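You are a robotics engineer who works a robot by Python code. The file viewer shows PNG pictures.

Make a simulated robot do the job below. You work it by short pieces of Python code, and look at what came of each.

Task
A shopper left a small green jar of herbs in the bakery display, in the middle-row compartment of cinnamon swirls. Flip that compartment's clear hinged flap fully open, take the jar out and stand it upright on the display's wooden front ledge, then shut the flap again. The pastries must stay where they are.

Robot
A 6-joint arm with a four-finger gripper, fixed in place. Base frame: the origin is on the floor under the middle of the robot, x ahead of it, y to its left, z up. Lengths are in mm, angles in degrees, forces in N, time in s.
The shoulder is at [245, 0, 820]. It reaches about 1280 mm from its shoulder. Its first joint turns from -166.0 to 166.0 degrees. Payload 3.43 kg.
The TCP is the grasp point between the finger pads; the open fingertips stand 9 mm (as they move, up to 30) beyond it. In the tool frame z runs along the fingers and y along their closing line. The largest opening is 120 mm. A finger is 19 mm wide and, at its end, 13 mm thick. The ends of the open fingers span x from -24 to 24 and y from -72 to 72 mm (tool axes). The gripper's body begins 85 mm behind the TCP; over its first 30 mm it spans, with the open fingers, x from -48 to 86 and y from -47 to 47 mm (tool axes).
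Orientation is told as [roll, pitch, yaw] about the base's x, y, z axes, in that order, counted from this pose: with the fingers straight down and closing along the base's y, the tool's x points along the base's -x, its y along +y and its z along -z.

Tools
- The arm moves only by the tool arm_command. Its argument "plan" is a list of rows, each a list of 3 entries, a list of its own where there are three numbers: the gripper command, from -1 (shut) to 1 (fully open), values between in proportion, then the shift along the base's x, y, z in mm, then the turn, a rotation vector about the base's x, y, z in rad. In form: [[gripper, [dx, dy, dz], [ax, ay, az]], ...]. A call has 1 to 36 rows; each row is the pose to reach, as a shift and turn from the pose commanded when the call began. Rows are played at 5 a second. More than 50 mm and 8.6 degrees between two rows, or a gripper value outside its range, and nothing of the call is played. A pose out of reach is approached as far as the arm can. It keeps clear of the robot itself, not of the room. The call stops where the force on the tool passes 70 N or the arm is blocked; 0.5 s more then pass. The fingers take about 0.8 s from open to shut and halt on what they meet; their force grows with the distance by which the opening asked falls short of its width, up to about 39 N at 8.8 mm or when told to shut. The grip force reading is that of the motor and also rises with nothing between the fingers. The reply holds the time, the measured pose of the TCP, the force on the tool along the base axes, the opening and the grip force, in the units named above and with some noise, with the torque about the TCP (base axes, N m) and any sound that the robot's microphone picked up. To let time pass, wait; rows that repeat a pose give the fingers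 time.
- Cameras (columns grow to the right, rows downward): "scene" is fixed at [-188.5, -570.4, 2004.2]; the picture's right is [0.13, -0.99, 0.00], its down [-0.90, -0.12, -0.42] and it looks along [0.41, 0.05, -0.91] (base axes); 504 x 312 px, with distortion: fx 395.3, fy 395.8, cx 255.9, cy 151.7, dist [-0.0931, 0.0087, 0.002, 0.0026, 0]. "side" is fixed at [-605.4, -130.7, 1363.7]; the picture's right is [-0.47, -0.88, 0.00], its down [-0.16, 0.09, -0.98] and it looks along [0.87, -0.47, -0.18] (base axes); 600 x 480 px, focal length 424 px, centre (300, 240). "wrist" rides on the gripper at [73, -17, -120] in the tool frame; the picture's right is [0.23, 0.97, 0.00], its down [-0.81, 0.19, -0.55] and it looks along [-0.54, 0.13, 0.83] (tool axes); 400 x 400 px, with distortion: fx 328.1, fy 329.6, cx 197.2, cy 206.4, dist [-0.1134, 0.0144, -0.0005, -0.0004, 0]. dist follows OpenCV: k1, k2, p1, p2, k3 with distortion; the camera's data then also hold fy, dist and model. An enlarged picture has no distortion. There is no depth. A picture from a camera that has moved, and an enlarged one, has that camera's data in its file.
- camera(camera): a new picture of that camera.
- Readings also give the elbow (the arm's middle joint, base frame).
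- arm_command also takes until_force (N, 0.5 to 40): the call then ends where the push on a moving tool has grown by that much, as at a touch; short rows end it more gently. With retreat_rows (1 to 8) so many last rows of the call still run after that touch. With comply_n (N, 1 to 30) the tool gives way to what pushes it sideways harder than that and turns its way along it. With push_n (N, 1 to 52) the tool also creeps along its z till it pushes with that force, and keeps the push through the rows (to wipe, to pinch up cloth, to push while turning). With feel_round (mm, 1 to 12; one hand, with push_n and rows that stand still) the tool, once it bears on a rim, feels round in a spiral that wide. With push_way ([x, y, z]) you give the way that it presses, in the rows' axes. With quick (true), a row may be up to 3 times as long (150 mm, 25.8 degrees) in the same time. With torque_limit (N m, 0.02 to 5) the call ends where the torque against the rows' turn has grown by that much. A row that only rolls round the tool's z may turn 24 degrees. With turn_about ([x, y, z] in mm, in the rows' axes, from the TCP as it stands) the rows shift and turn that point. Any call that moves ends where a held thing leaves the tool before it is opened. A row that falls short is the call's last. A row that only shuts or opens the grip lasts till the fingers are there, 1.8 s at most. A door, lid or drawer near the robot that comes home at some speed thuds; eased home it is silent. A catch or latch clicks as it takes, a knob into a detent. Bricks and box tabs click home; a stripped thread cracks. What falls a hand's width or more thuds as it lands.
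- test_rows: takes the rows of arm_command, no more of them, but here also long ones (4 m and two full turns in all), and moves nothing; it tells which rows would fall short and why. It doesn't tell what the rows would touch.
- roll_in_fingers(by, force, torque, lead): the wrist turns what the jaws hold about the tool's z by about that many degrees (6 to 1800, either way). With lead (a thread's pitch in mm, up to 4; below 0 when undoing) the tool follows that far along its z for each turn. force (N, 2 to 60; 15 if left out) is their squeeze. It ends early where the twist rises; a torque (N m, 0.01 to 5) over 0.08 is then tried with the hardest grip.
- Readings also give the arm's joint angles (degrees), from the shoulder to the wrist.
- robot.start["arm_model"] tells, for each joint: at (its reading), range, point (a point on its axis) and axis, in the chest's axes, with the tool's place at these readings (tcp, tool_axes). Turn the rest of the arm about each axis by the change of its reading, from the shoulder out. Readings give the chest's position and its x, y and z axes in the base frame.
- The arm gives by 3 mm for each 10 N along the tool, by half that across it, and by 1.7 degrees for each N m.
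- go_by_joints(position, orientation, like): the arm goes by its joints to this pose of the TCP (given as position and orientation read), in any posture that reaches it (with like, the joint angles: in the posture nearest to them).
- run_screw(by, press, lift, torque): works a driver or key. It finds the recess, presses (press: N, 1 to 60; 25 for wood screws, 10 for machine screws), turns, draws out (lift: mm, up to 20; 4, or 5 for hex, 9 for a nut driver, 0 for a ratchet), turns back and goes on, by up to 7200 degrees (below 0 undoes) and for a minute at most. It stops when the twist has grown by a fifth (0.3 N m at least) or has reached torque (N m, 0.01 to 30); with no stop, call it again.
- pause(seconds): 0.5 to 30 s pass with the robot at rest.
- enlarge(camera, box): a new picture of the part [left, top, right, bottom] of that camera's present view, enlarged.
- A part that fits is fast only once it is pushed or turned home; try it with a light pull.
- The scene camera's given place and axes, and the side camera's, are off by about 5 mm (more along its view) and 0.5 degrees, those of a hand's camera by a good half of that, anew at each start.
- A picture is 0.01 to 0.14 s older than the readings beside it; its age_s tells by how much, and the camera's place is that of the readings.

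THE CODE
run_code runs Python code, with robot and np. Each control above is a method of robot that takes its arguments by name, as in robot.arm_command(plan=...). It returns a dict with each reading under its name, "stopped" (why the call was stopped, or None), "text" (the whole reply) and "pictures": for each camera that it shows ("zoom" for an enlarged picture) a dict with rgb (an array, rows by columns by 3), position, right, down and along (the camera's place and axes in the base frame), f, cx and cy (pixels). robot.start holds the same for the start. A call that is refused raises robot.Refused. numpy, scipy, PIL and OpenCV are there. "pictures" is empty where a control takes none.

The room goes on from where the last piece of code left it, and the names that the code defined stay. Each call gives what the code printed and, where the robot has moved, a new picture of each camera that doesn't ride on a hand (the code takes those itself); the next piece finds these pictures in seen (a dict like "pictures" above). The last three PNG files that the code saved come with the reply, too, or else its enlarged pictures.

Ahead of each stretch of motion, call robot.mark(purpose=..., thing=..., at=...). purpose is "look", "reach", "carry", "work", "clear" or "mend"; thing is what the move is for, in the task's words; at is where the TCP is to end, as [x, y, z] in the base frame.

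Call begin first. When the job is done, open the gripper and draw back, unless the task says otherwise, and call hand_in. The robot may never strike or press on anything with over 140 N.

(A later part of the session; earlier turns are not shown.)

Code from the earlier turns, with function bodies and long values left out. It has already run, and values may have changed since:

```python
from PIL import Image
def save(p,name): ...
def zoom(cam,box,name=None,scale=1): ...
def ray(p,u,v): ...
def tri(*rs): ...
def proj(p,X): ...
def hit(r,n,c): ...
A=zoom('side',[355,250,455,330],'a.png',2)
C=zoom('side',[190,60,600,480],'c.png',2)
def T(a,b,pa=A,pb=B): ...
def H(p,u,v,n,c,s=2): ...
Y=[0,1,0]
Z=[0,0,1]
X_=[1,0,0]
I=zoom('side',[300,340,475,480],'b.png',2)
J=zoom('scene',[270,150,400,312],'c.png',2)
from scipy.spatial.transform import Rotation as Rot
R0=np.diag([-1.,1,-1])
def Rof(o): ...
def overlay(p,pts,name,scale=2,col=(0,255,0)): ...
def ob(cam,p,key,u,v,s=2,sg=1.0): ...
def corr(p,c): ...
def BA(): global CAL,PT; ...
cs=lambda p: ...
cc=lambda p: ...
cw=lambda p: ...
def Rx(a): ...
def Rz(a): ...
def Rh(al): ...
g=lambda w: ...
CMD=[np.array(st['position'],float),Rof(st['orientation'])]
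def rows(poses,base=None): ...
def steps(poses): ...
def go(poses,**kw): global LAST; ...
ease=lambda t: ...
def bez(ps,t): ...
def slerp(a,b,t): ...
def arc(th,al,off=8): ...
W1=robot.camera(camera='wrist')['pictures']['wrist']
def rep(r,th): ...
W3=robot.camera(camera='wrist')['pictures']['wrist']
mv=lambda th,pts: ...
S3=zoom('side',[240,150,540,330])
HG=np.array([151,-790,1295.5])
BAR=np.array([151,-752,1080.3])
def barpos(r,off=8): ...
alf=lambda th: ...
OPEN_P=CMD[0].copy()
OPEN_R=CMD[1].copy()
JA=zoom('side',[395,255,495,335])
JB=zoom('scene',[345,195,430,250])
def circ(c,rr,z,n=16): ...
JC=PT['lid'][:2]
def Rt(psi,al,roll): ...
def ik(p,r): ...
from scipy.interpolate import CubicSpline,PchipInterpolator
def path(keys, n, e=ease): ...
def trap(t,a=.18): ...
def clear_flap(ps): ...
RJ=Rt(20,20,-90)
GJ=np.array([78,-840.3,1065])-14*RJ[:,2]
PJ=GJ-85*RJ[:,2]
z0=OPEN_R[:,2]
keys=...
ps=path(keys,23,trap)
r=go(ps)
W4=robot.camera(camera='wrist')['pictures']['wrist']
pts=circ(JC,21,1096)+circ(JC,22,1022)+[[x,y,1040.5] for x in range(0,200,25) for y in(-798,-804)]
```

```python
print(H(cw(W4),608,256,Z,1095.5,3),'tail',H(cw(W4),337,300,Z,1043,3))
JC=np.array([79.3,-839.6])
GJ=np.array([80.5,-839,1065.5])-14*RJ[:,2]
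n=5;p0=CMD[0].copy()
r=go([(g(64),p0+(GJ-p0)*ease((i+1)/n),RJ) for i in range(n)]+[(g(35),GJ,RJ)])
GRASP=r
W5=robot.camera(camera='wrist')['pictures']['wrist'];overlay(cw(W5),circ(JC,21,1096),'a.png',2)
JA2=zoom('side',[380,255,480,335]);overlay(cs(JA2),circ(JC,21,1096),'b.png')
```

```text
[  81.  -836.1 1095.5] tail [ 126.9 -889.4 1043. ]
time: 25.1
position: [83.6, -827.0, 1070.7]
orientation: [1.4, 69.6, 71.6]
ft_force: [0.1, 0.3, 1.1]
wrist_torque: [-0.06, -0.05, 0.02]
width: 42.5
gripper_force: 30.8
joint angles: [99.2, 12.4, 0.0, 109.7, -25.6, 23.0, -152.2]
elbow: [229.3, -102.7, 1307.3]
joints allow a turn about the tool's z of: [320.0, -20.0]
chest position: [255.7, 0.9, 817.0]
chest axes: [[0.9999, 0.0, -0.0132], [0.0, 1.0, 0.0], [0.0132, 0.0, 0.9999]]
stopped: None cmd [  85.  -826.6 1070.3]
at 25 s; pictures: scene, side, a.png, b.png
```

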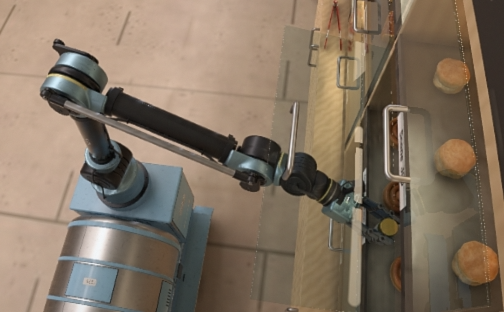

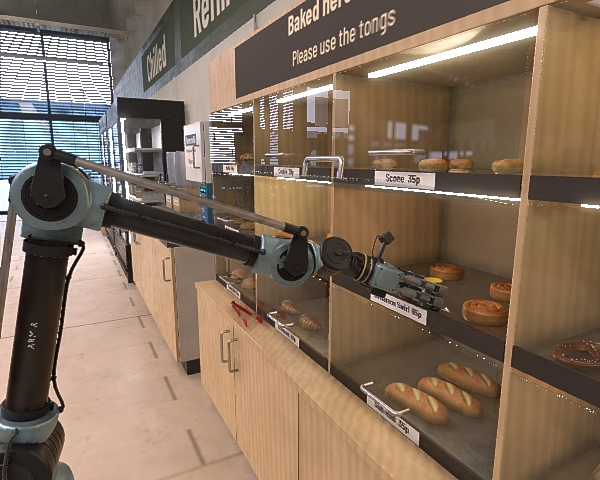

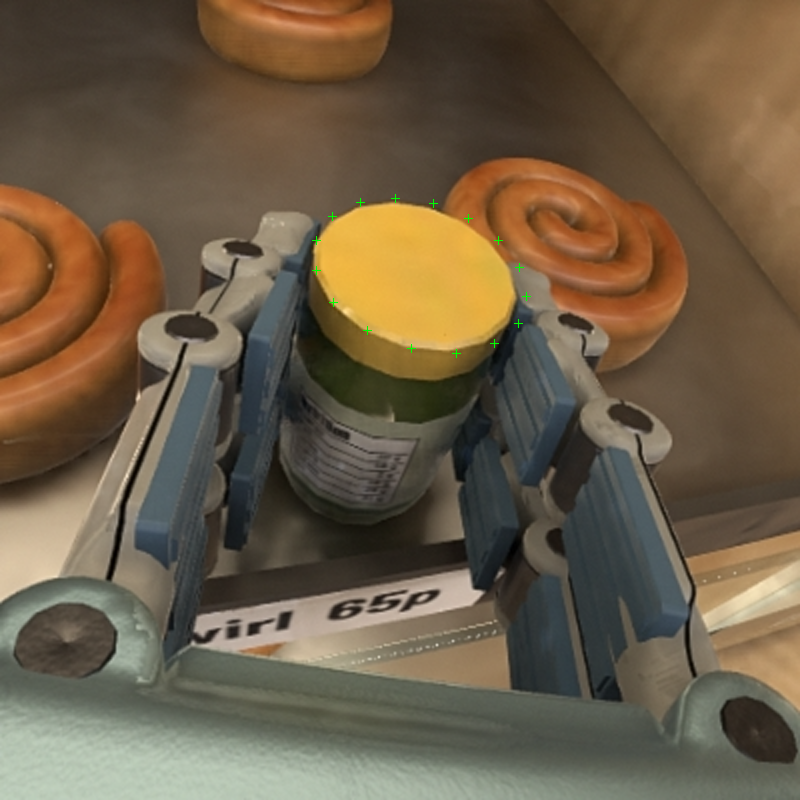

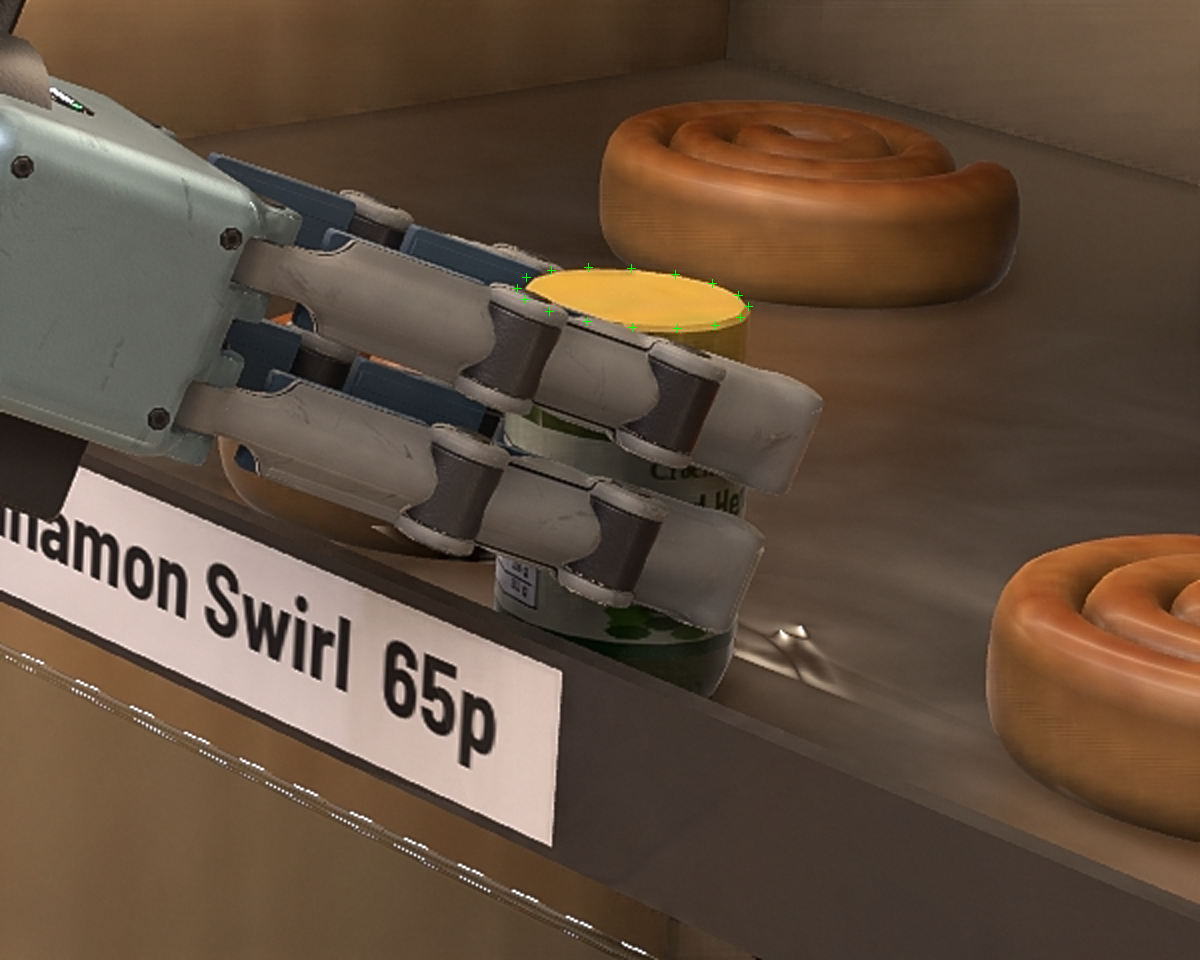

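```python
RL=Rt(27,20,-90);PL=np.array([-15,-741,745.5])-14*RL[:,2]
keys=[[35,*GJ,20,20,-90],[35,*(GJ+[0,3,33]),20,20,-90],[35,78,-785,1110,21,20,-90],[35,60,-728,1097,22,20,-90],[35,28,-708,1010,25,20,-90],[35,PL[0],-718,860,27,20,-90],[35,*(PL+[0,0,14]),27,20,-90]]
ps=path(keys,19,lambda t:trap(t,.28));print(steps(ps),min(clear_flap(ps)))
for q in ps[::2]: print(np.round(q[1]),ik(q[1],q[2]))
t=robot.test_rows(plan=rows(ps+[(g(35),PL-[0,0,8],RL)]))['text'];print(t)
if 'every row' in t:
    robot.mark(purpose='carry',thing='small green jar of herbs',at=[float(a) for a in PL])
    r=go(ps)
    W6=robot.camera(camera='wrist')['pictures']['wrist'];overlay(cw(W6),circ([-15,-741],22,702)+[[x,y,702] for x in range(-100,100,25) for y in(-798,-683)],'a.png',2)
    u,v=proj(cs(robot.start['pictures']['side']),[-15,-741,740])[0]
    L1=zoom('side',[int(u-80),384,int(u+40),480]);overlay(cs(L1),circ([-15,-741],22,702),'b.png')
```

```text
(np.float64(39.8), np.float64(1.2)) 49
[  85. -827. 1075.] [  99.   12.  110.  -28.   23. -150.]
[  85. -824. 1102.] [  99.   11.  107.  -28.   23. -151.]
[  76. -775. 1110.] [ 100.    5.  106.  -27.   23. -151.]
[  54. -722. 1087.] [ 103.    1.  110.  -24.   22. -154.]
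[  30. -708. 1017.] [ 105.    4.  120.  -25.   22. -153.]
[   8. -710.  950.] [ 107.   10.  129.  -24.   22. -154.]
[  -8. -716.  881.] [ 108.   17.  139.  -23.   22. -155.]
[  -9. -722.  817.] [ 108.   25.  148.  -24.   22. -155.]
[  -9. -727.  778.] [ 108.   30.  153.  -24.   22. -154.]
[  -9. -729.  764.] [ 108.   31.  155.  -24.   22. -154.]
every row is in reach
time: 29.3
position: [-9.9, -731.7, 763.6]
orientation: [1.2, 69.4, 64.4]
ft_force: [-0.1, -0.1, -1.1]
wrist_torque: [0.01, -0.02, 0.0]
width: 42.5
gripper_force: 30.2
joint angles: [107.2, 31.1, 0.0, 153.7, -23.3, 22.8, -154.7]
elbow: [168.5, -247.0, 1250.3]
joints allow a turn about the tool's z of: [320.0, -20.0]
chest position: [255.7, 0.9, 817.0]
chest axes: [[0.9999, 0.0, -0.0131], [0.0, 1.0, 0.0001], [0.0131, -0.0001, 0.9999]]
stopped: None cmd [  -9.  -729.3  764.3]
at 29 s; pictures: scene, side, a.png, b.png
```

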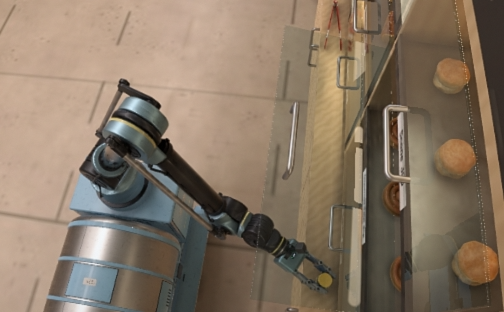

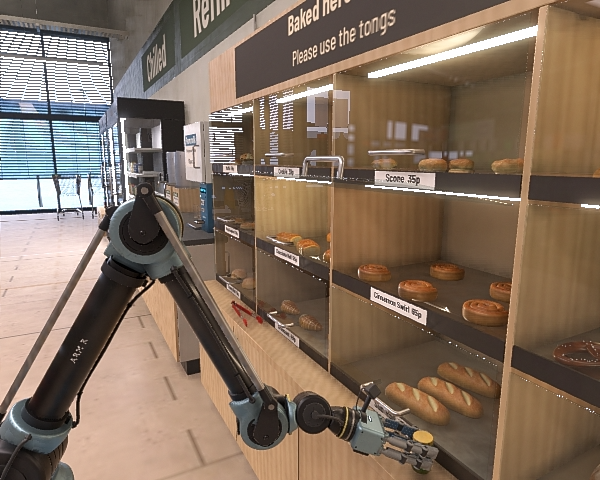

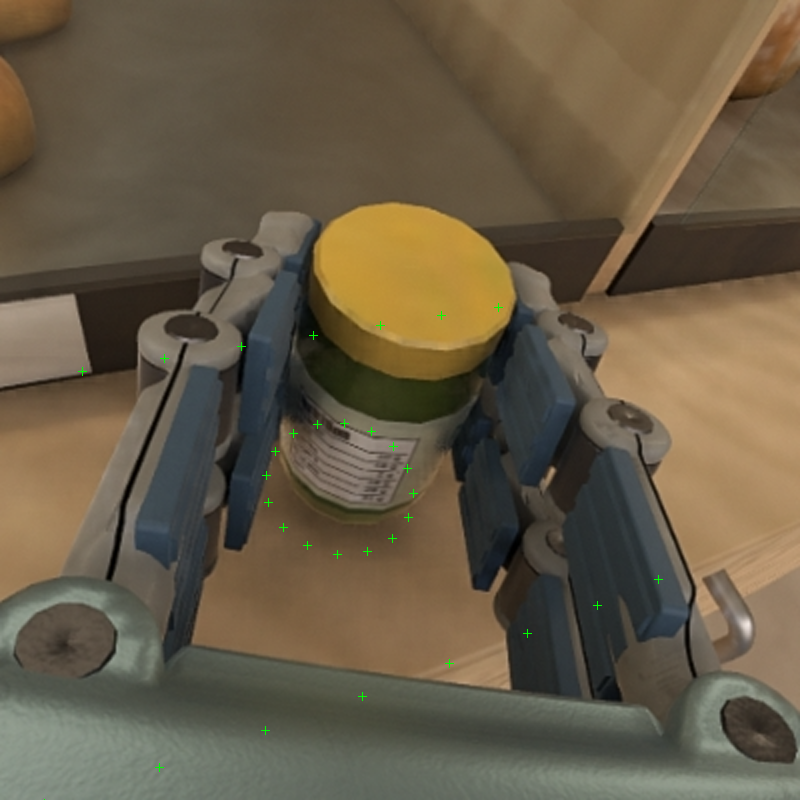

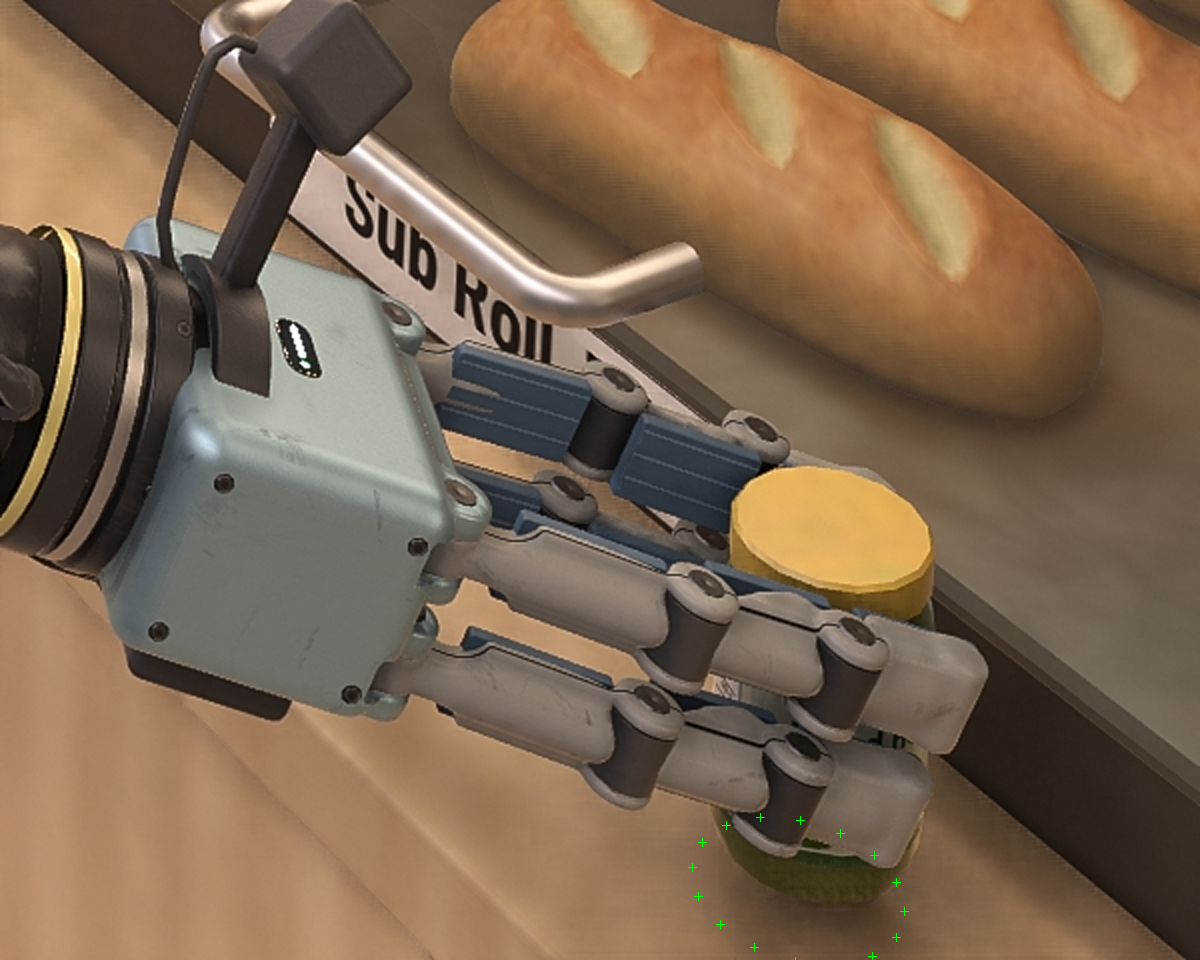

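```python
p0=CMD[0].copy()
r=go([(g(35),p0-[0,0,d],RL) for d in(4,8,11,13.5,16,18.5,21)],until_force=3)
```

```text
time: 31.0
position: [-9.4, -731.4, 751.3]
orientation: [1.2, 69.4, 64.4]
ft_force: [-0.5, 0.4, -1.8]
wrist_torque: [-0.02, 0.02, 0.04]
width: 42.5
gripper_force: 31.0
joint angles: [107.1, 32.6, 0.0, 155.4, -23.4, 22.8, -154.6]
elbow: [167.0, -255.2, 1241.5]
joints allow a turn about the tool's z of: [320.0, -20.0]
chest position: [255.7, 0.9, 817.0]
chest axes: [[0.9999, 0.0, -0.0132], [0.0, 1.0, 0.0001], [0.0132, -0.0001, 0.9999]]
stopped in row 6: the force on the tool changed by as much as was asked; the commanded pose now lies on the row's line, as far along as the tool got
stopped: stopped in row 6: the force on the tool changed by as much as was asked; the commanded pose now lies on the row's line, as far along as the tool got cmd [  -9.  -729.3  743.3]
at 31 s; pictures: scene, side
```

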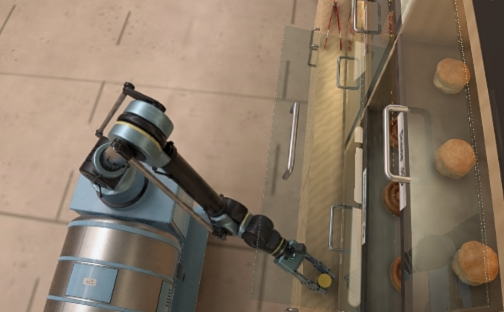

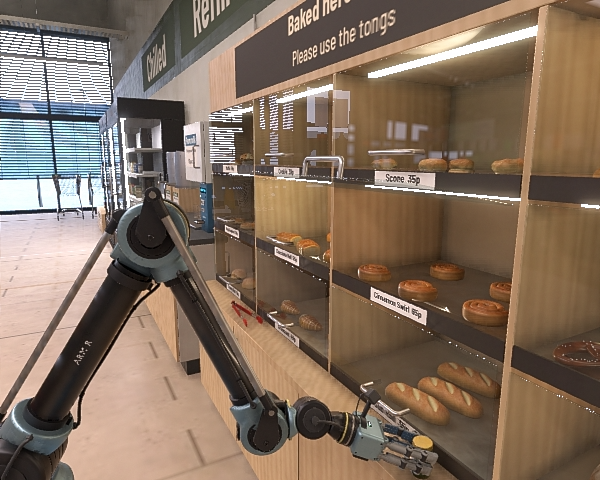

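```python
CMD[:]=[np.array([p0[0],p0[1],752.]),RL]
q=CMD[0]-[0,0,1]
robot.mark(purpose='clear',thing='small green jar of herbs',at=[float(a) for a in q-65*RL[:,2]])
r=go([(g(35),q,RL),(g(64),q,RL)])
L2=zoom('side',[int(u-80),384,int(u+40),480],'a.png',2)
E1c=zoom('side',[275,115,375,195],'b.png',2)
W7=robot.camera(camera='wrist')['pictures']['wrist'];save(W7,'c.png')
```

```text
time: 31.8
position: [-10.8, -732.4, 750.1]
orientation: [1.3, 69.7, 64.5]
ft_force: [-0.9, -0.1, -0.5]
wrist_torque: [0.03, -0.03, -0.01]
width: 63.5
gripper_force: 0.1
joint angles: [107.2, 32.8, 0.0, 155.5, -23.5, 22.8, -154.5]
elbow: [166.2, -256.5, 1240.6]
joints allow a turn about the tool's z of: [320.0, -20.0]
chest position: [255.7, 0.9, 817.0]
chest axes: [[0.9999, 0.0, -0.0131], [0.0, 1.0, 0.0001], [0.0131, -0.0001, 0.9999]]
stopped: None cmd [  -9.  -729.3  751. ]
at 32 s; pictures: scene, side, a.png, b.png, c.png
```

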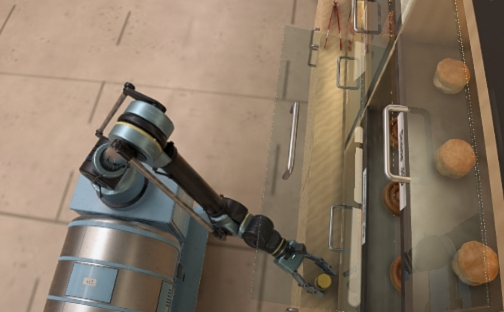

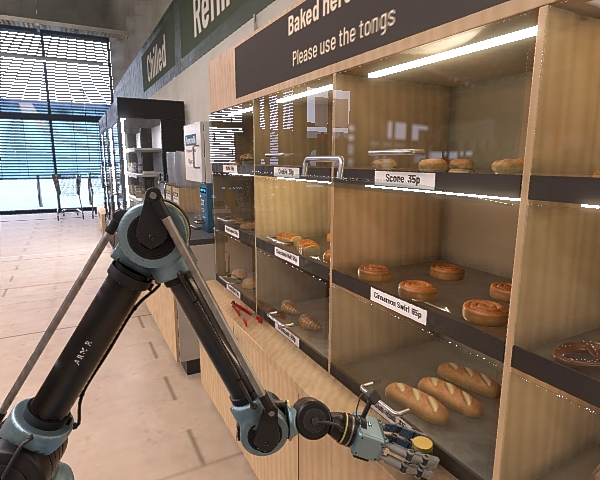

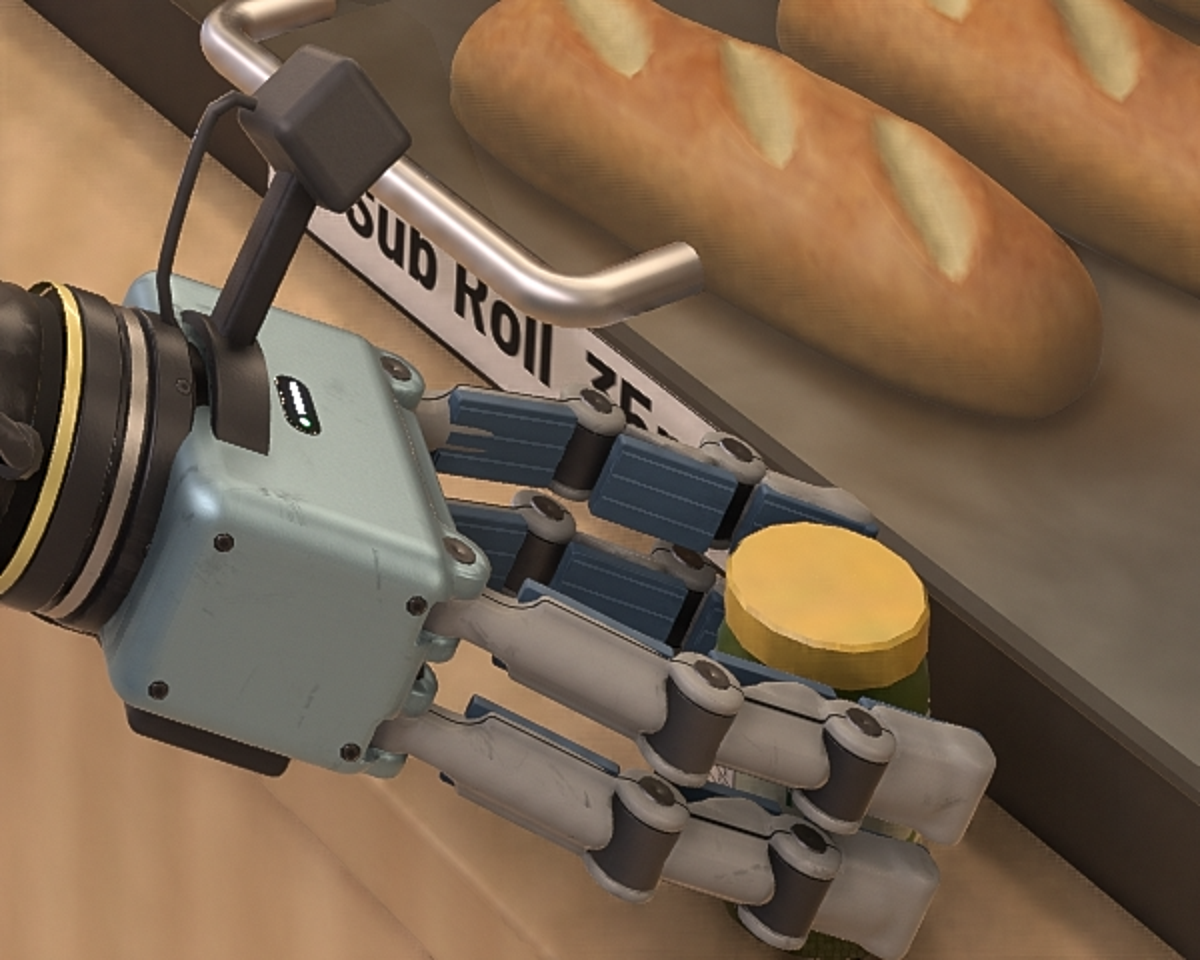

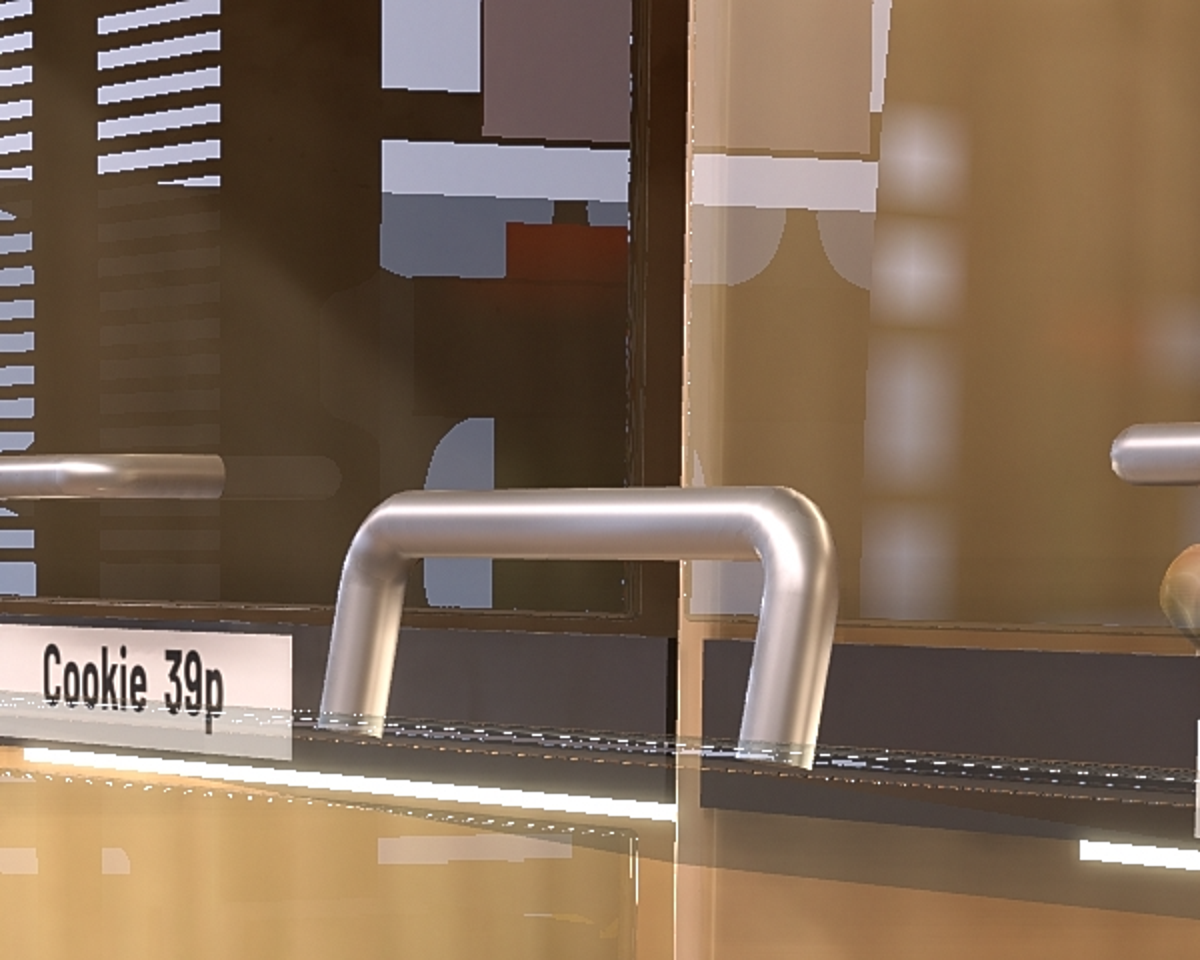

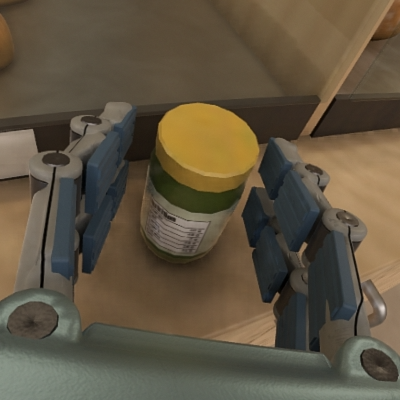

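```python
BO=np.array([151,-587.3,1366.]);RO=Rh(54);zo=RO[:,2]
q=CMD[0].copy()
keys=[[64,*q,27,20,-90],[64,*(q-55*RL[:,2]+[0,0,12]),27,20,-90],[60,55,-600,900,26,21,-86],[48,118,-485,1180,21,27,-58],[38,141,-455,1325,14,37,-32],[32,150,-497,1410,5,48,-9],[32,*(BO-56*zo),0,54,0]]
ps=path(keys,26,lambda t:trap(t,.16));print(steps(ps),clear_flap(ps))
print([ik(p[1],p[2]).tolist() for p in ps[::4]])
t=robot.test_rows(plan=rows(ps))['text'];print(t)
if 'every row' in t and min(clear_flap(ps))>25:
    robot.mark(purpose='reach',thing='handle of the clear hinged flap',at=[float(a) for a in BO-14*zo])
    r=go(ps)
    print(Rof(r['orientation']).T@(BO-r['position']))
    W8=robot.camera(camera='wrist')['pictures']['wrist'];overlay(cw(W8),[[x,BO[1],BO[2]] for x in(100,125,150,175,200)],'a.png',2)
```

```text
(np.float64(49.2), np.float64(5.9)) [407, 403, 396, 376, 342, 304, 267, 231, 197, 167, 138, 118, 111, 107, 81, 58, 42, 40, 44, 54, 69, 64, 49, 38, 34, 34]
[[107.0, 32.0, 157.0, -25.0, 22.0, -154.0], [106.0, 14.0, 149.0, -27.0, 23.0, -149.0], [104.0, -16.0, 118.0, -24.0, 25.0, -142.0], [103.0, -30.0, 89.0, -17.0, 27.0, -132.0], [104.0, -29.0, 68.0, -3.0, 34.0, -126.0], [106.0, -16.0, 53.0, 8.0, 45.0, -117.0], [105.0, -2.0, 49.0, 11.0, 55.0, -109.0]]
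every row is in reach
time: 37.5
position: [151.1, -557.0, 1411.4]
orientation: [-36.4, 0.2, 0.6]
ft_force: [0.1, 0.4, 0.1]
wrist_torque: [-0.02, 0.01, -0.04]
width: 32.6
gripper_force: 0.1
joint angles: [105.8, -0.5, 0.0, 48.9, 12.2, 55.4, -110.1]
elbow: [244.9, 4.8, 1317.0]
joints allow a turn about the tool's z of: [280.0, -60.0]
chest position: [255.7, 1.0, 817.0]
chest axes: [[0.9999, 0.0, -0.0132], [0.0, 1.0, 0.0], [0.0132, 0.0, 0.9999]]
stopped: None cmd [ 151.  -554.4 1411.3]
[ 0.25881146  2.55581573 54.52211315]
at 38 s; pictures: scene, side, a.png
```

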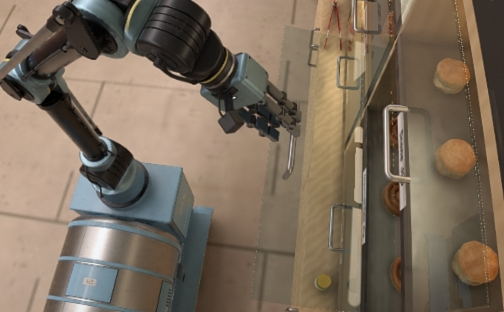

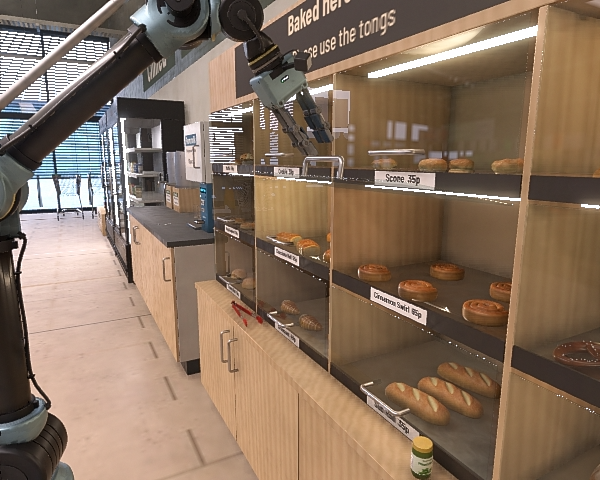

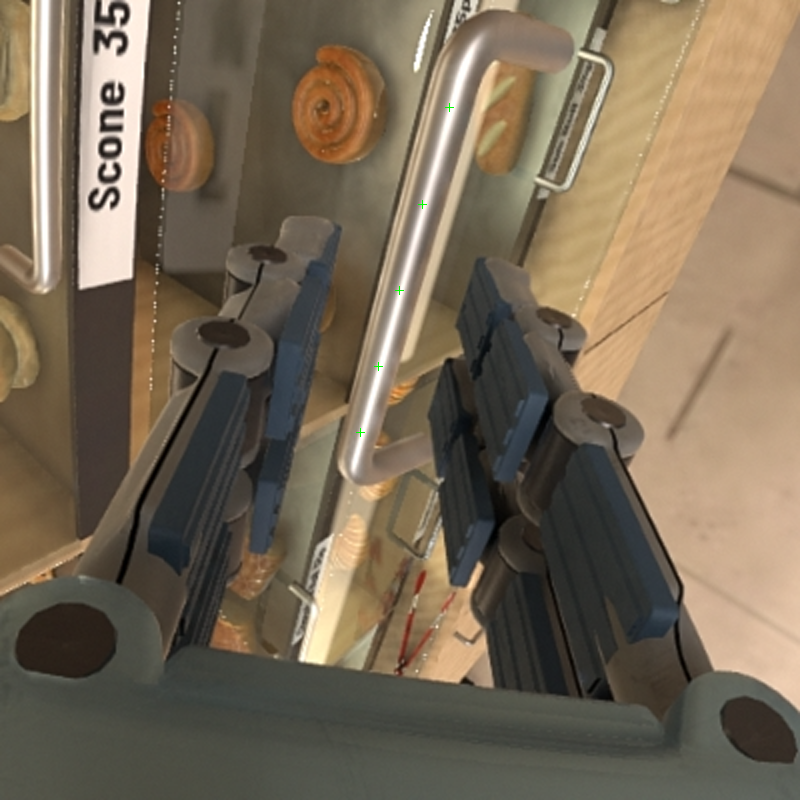

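```python
CMD[:]=[np.array([152,-556.4,1411.4]),slerp(CMD[1],Rof(r['orientation']),.8)]
p0=CMD[0].copy();GO=BO-14*zo;n=3
r=go([(g(32),p0+(GO-p0)*ease((i+1)/n),RO) for i in range(n)]+[(-1,GO,RO)])
print(barpos(r,14));rep(r,99)
print(arc(99,54,14)[0],GO)
E1d=zoom('side',[275,115,375,195],'b.png',1)
```

```text
time: 39.0
position: [149.9, -578.8, 1375.3]
orientation: [-35.9, -0.2, -0.1]
ft_force: [-0.4, 3.5, -0.3]
wrist_torque: [0.09, -0.11, -0.13]
width: 11.5
gripper_force: 38.7
joint angles: [104.9, -1.0, 0.0, 54.5, 11.4, 55.6, -108.1]
elbow: [244.1, 6.5, 1320.7]
joints allow a turn about the tool's z of: [270.0, -60.0]
chest position: [255.7, 1.0, 817.0]
chest axes: [[0.9999, 0.0, -0.0132], [0.0, 1.0, 0.0], [0.0132, 0.0, 0.9999]]
stopped: None cmd [ 151.  -579.1 1377.3]
(np.float64(214.2240366444356), np.float64(98.6228420498832))
radial 3.2 tangential -1.4
[ 151.         -575.16498524 1378.02309174] [ 151.         -579.07100647 1377.32623792]
at 39 s; pictures: scene, side, b.png
```

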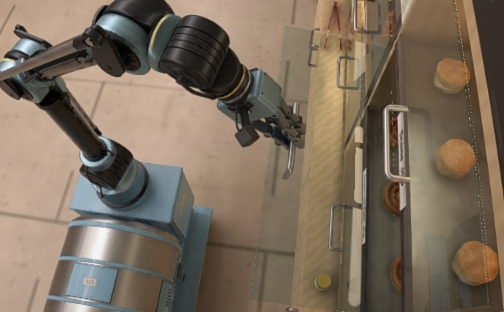

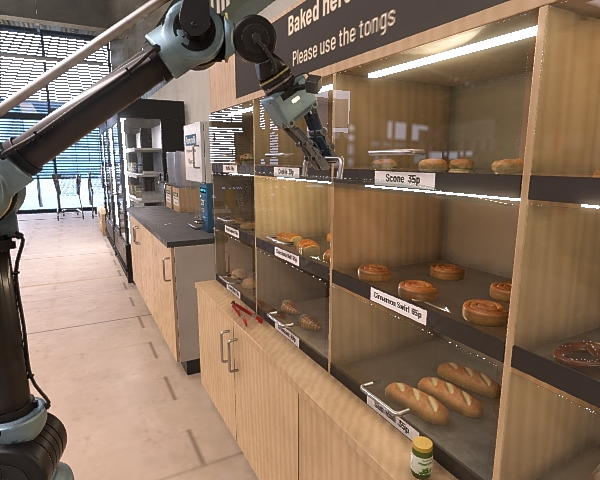

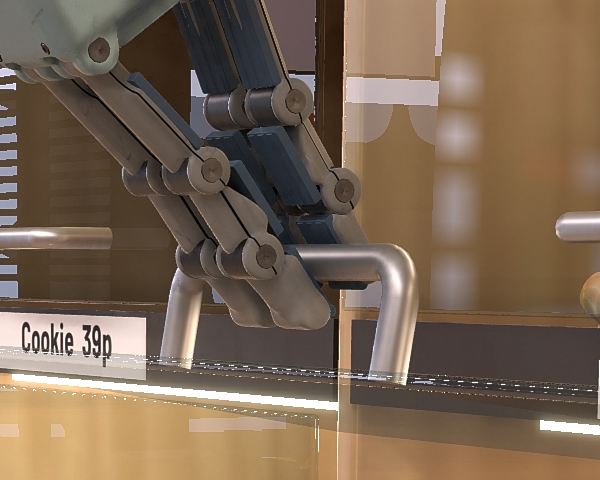

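```python
def arc2(th):
    rad=np.interp(th,[0,45,72,99],[218.2,217.8,216.4,215.2]);u=(BAR-HG)/np.linalg.norm(BAR-HG)
    r_=Rh(np.interp(th,[0,99],[25,54]));off=np.interp(th,[0,99],[8,14])
    return HG+rad*(Rx(th)@u)-off*r_[:,2],r_
robot.mark(purpose='work',thing='clear hinged flap',at=[float(a) for a in arc2(0)[0]])
n=20
r=go([(-1,*arc2(99-93*trap((i+1)/n,.25))) for i in range(n)])
print(barpos(r,8));rep(r,6)
S6=zoom('side',[330,230,450,326]);overlay(cs(S6),[PT['mpn']],'b.png')
```

```text
time: 43.3
position: [150.5, -721.5, 1089.6]
orientation: [-63.8, 0.1, 0.1]
ft_force: [3.6, 3.0, 4.8]
wrist_torque: [-0.26, 0.04, -0.01]
width: 11.0
gripper_force: 38.6
joint angles: [102.5, -1.2, 0.0, 105.7, 24.6, 29.0, -116.9]
elbow: [247.1, 9.6, 1317.8]
joints allow a turn about the tool's z of: [280.0, -60.0]
chest position: [255.8, 1.1, 816.9]
chest axes: [[0.9999, 0.0, -0.0133], [0.0, 1.0, -0.0002], [0.0133, 0.0002, 0.9999]]
stopped: None cmd [ 151.  -722.4 1089.6]
(np.float64(218.2250202800725), np.float64(6.306034022795906))
radial -3.8 tangential 4.2
at 43 s; pictures: scene, side, b.png
```

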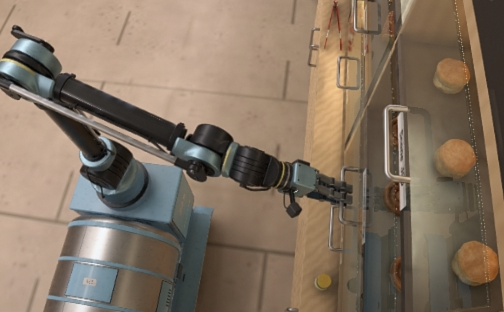

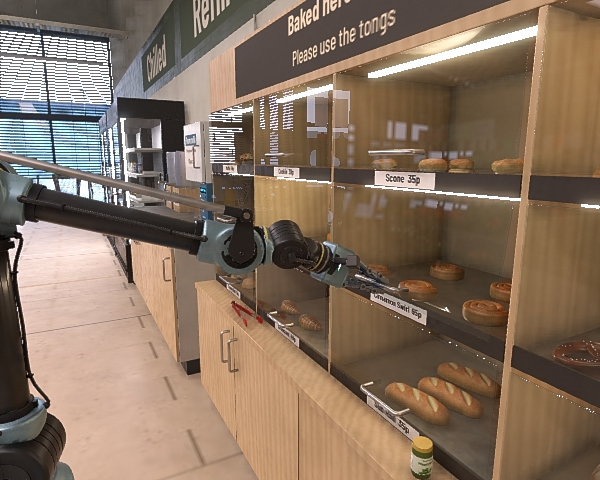

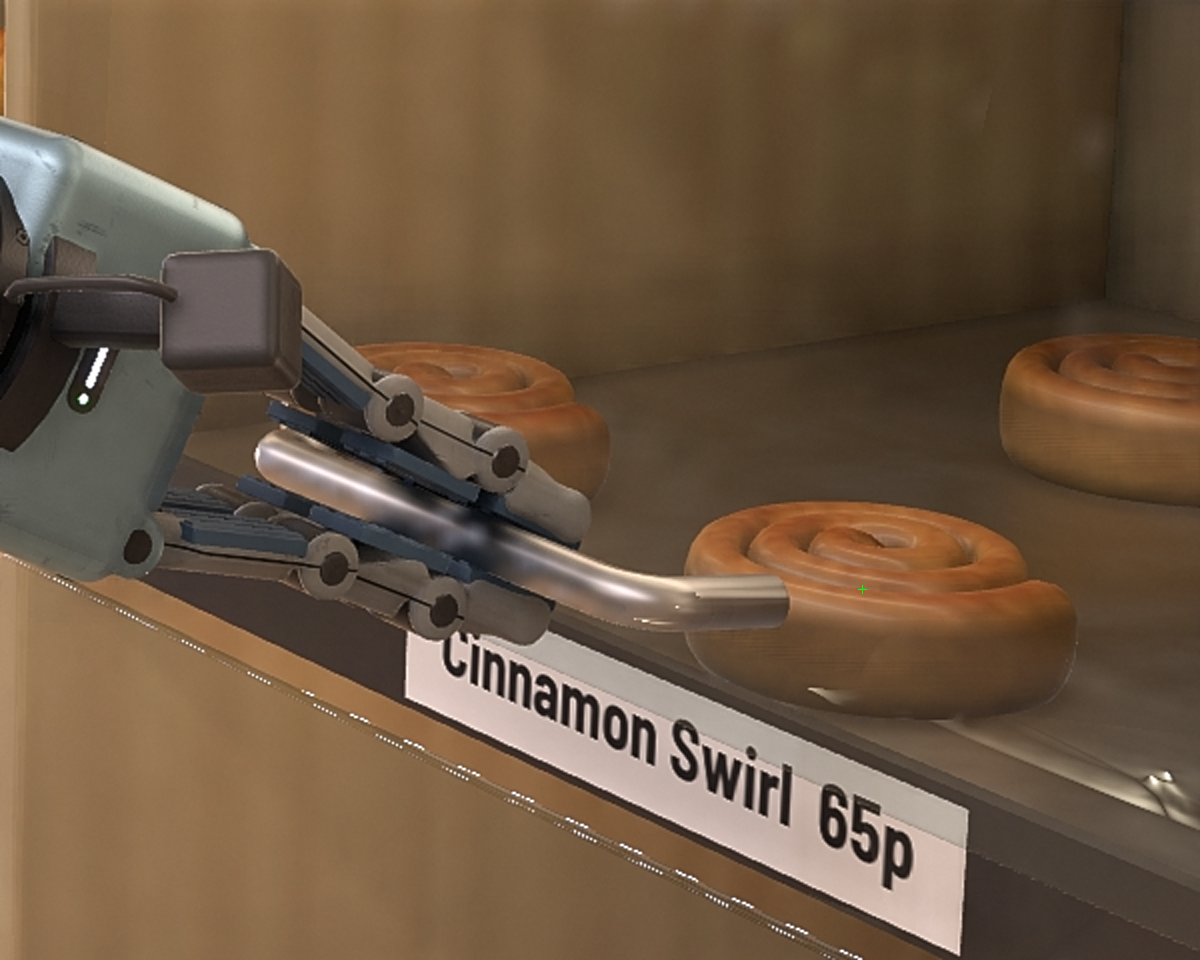

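```python
r=go([(-1,*arc2(t)) for t in(4.8,3.6,2.4,1.4,.6,0,-.6,-1.2,-1.8)],until_force=7)
print(barpos(r,8));rep(r,0)
A2=zoom('side',[355,250,455,330],'a.png',2)
```

```text
time: 45.7
position: [150.2, -744.4, 1083.8]
orientation: [-65.4, 0.2, 0.1]
ft_force: [0.2, 0.3, 3.9]
wrist_torque: [0.02, 0.03, -0.04]
width: 11.0
gripper_force: 38.7
joint angles: [101.9, 1.6, 0.0, 107.3, 24.9, 27.3, -117.0]
elbow: [239.1, -12.6, 1318.3]
joints allow a turn about the tool's z of: [280.0, -60.0]
chest position: [255.7, 1.0, 817.0]
chest axes: [[0.9999, 0.0, -0.0132], [0.0, 1.0, -0.0001], [0.0132, 0.0001, 0.9999]]
stopped in row 9: the force on the tool changed by as much as was asked; the commanded pose now lies on the row's line, as far along as the tool got
stopped: stopped in row 9: the force on the tool changed by as much as was asked; the commanded pose now lies on the row's line, as far along as the tool got cmd [ 151.  -751.6 1082.9]
(np.float64(218.4190655664107), np.float64(0.09198419972767091))
radial -3.8 tangential 1.0
at 46 s; pictures: scene, side, a.png
```

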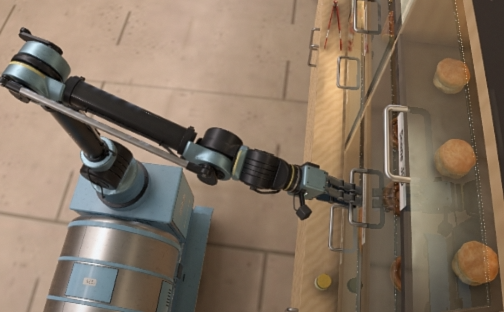

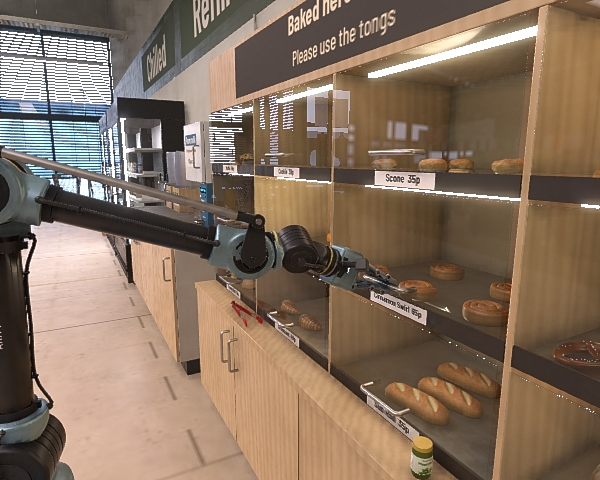

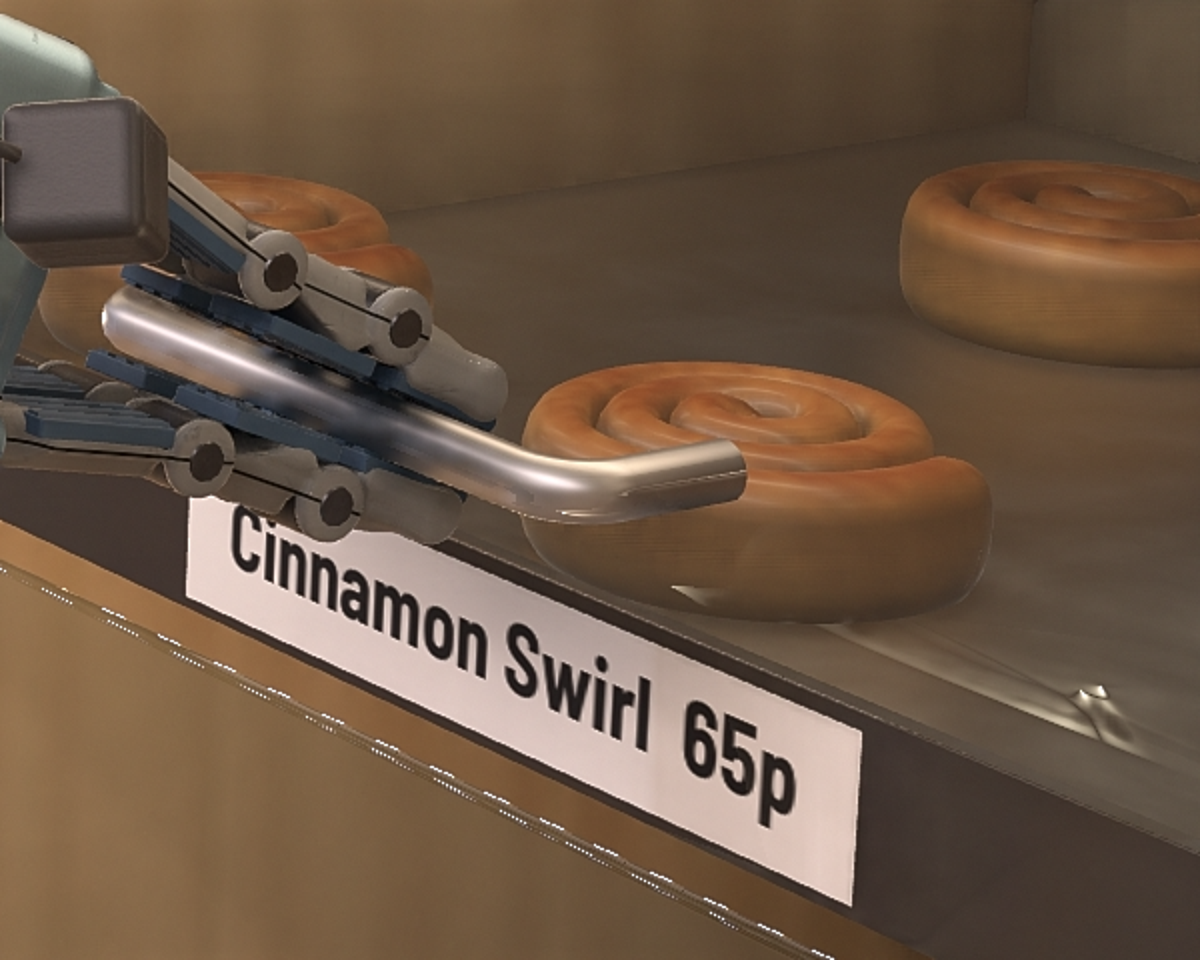

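```python
p0,r0=CMD[0].copy(),CMD[1].copy();end=p0-170*r0[:,2]
robot.mark(purpose='clear',thing='clear hinged flap',at=[float(a) for a in end])
ds=[0,0,6,22,50,85,120,150,165,170];ws=[32,32,32,36,55,85,110,120,120,120]
r=go([(g(w_),p0-d*r0[:,2],r0) for d,w_ in zip(ds,ws)])
A3=zoom('side',[355,250,455,330],'a.png',2)
C2=zoom('side',[190,60,600,480],'b.png',2)
df=np.abs(C2['rgb'].astype(int)-C['rgb'].astype(int)).clip(0,85)*3
Image.fromarray(df.astype('uint8')).save('c.png')
```

```text
time: 48.4
position: [149.5, -589.8, 1154.5]
orientation: [-65.0, 0.1, 0.0]
ft_force: [0.1, 0.3, 1.0]
wrist_torque: [0.0, 0.01, -0.03]
width: 119.6
gripper_force: 0.0
joint angles: [106.8, -18.0, 0.0, 94.4, 32.3, 30.0, -125.4]
elbow: [288.5, 148.1, 1297.2]
joints allow a turn about the tool's z of: [290.0, -50.0]
chest position: [255.7, 0.9, 817.0]
chest axes: [[0.9999, 0.0, -0.0132], [0.0, 1.0, 0.0001], [0.0132, -0.0001, 0.9999]]
stopped: None cmd [ 150.2 -589.8 1154.6]
at 48 s; pictures: scene, side, a.png, b.png, c.png
```

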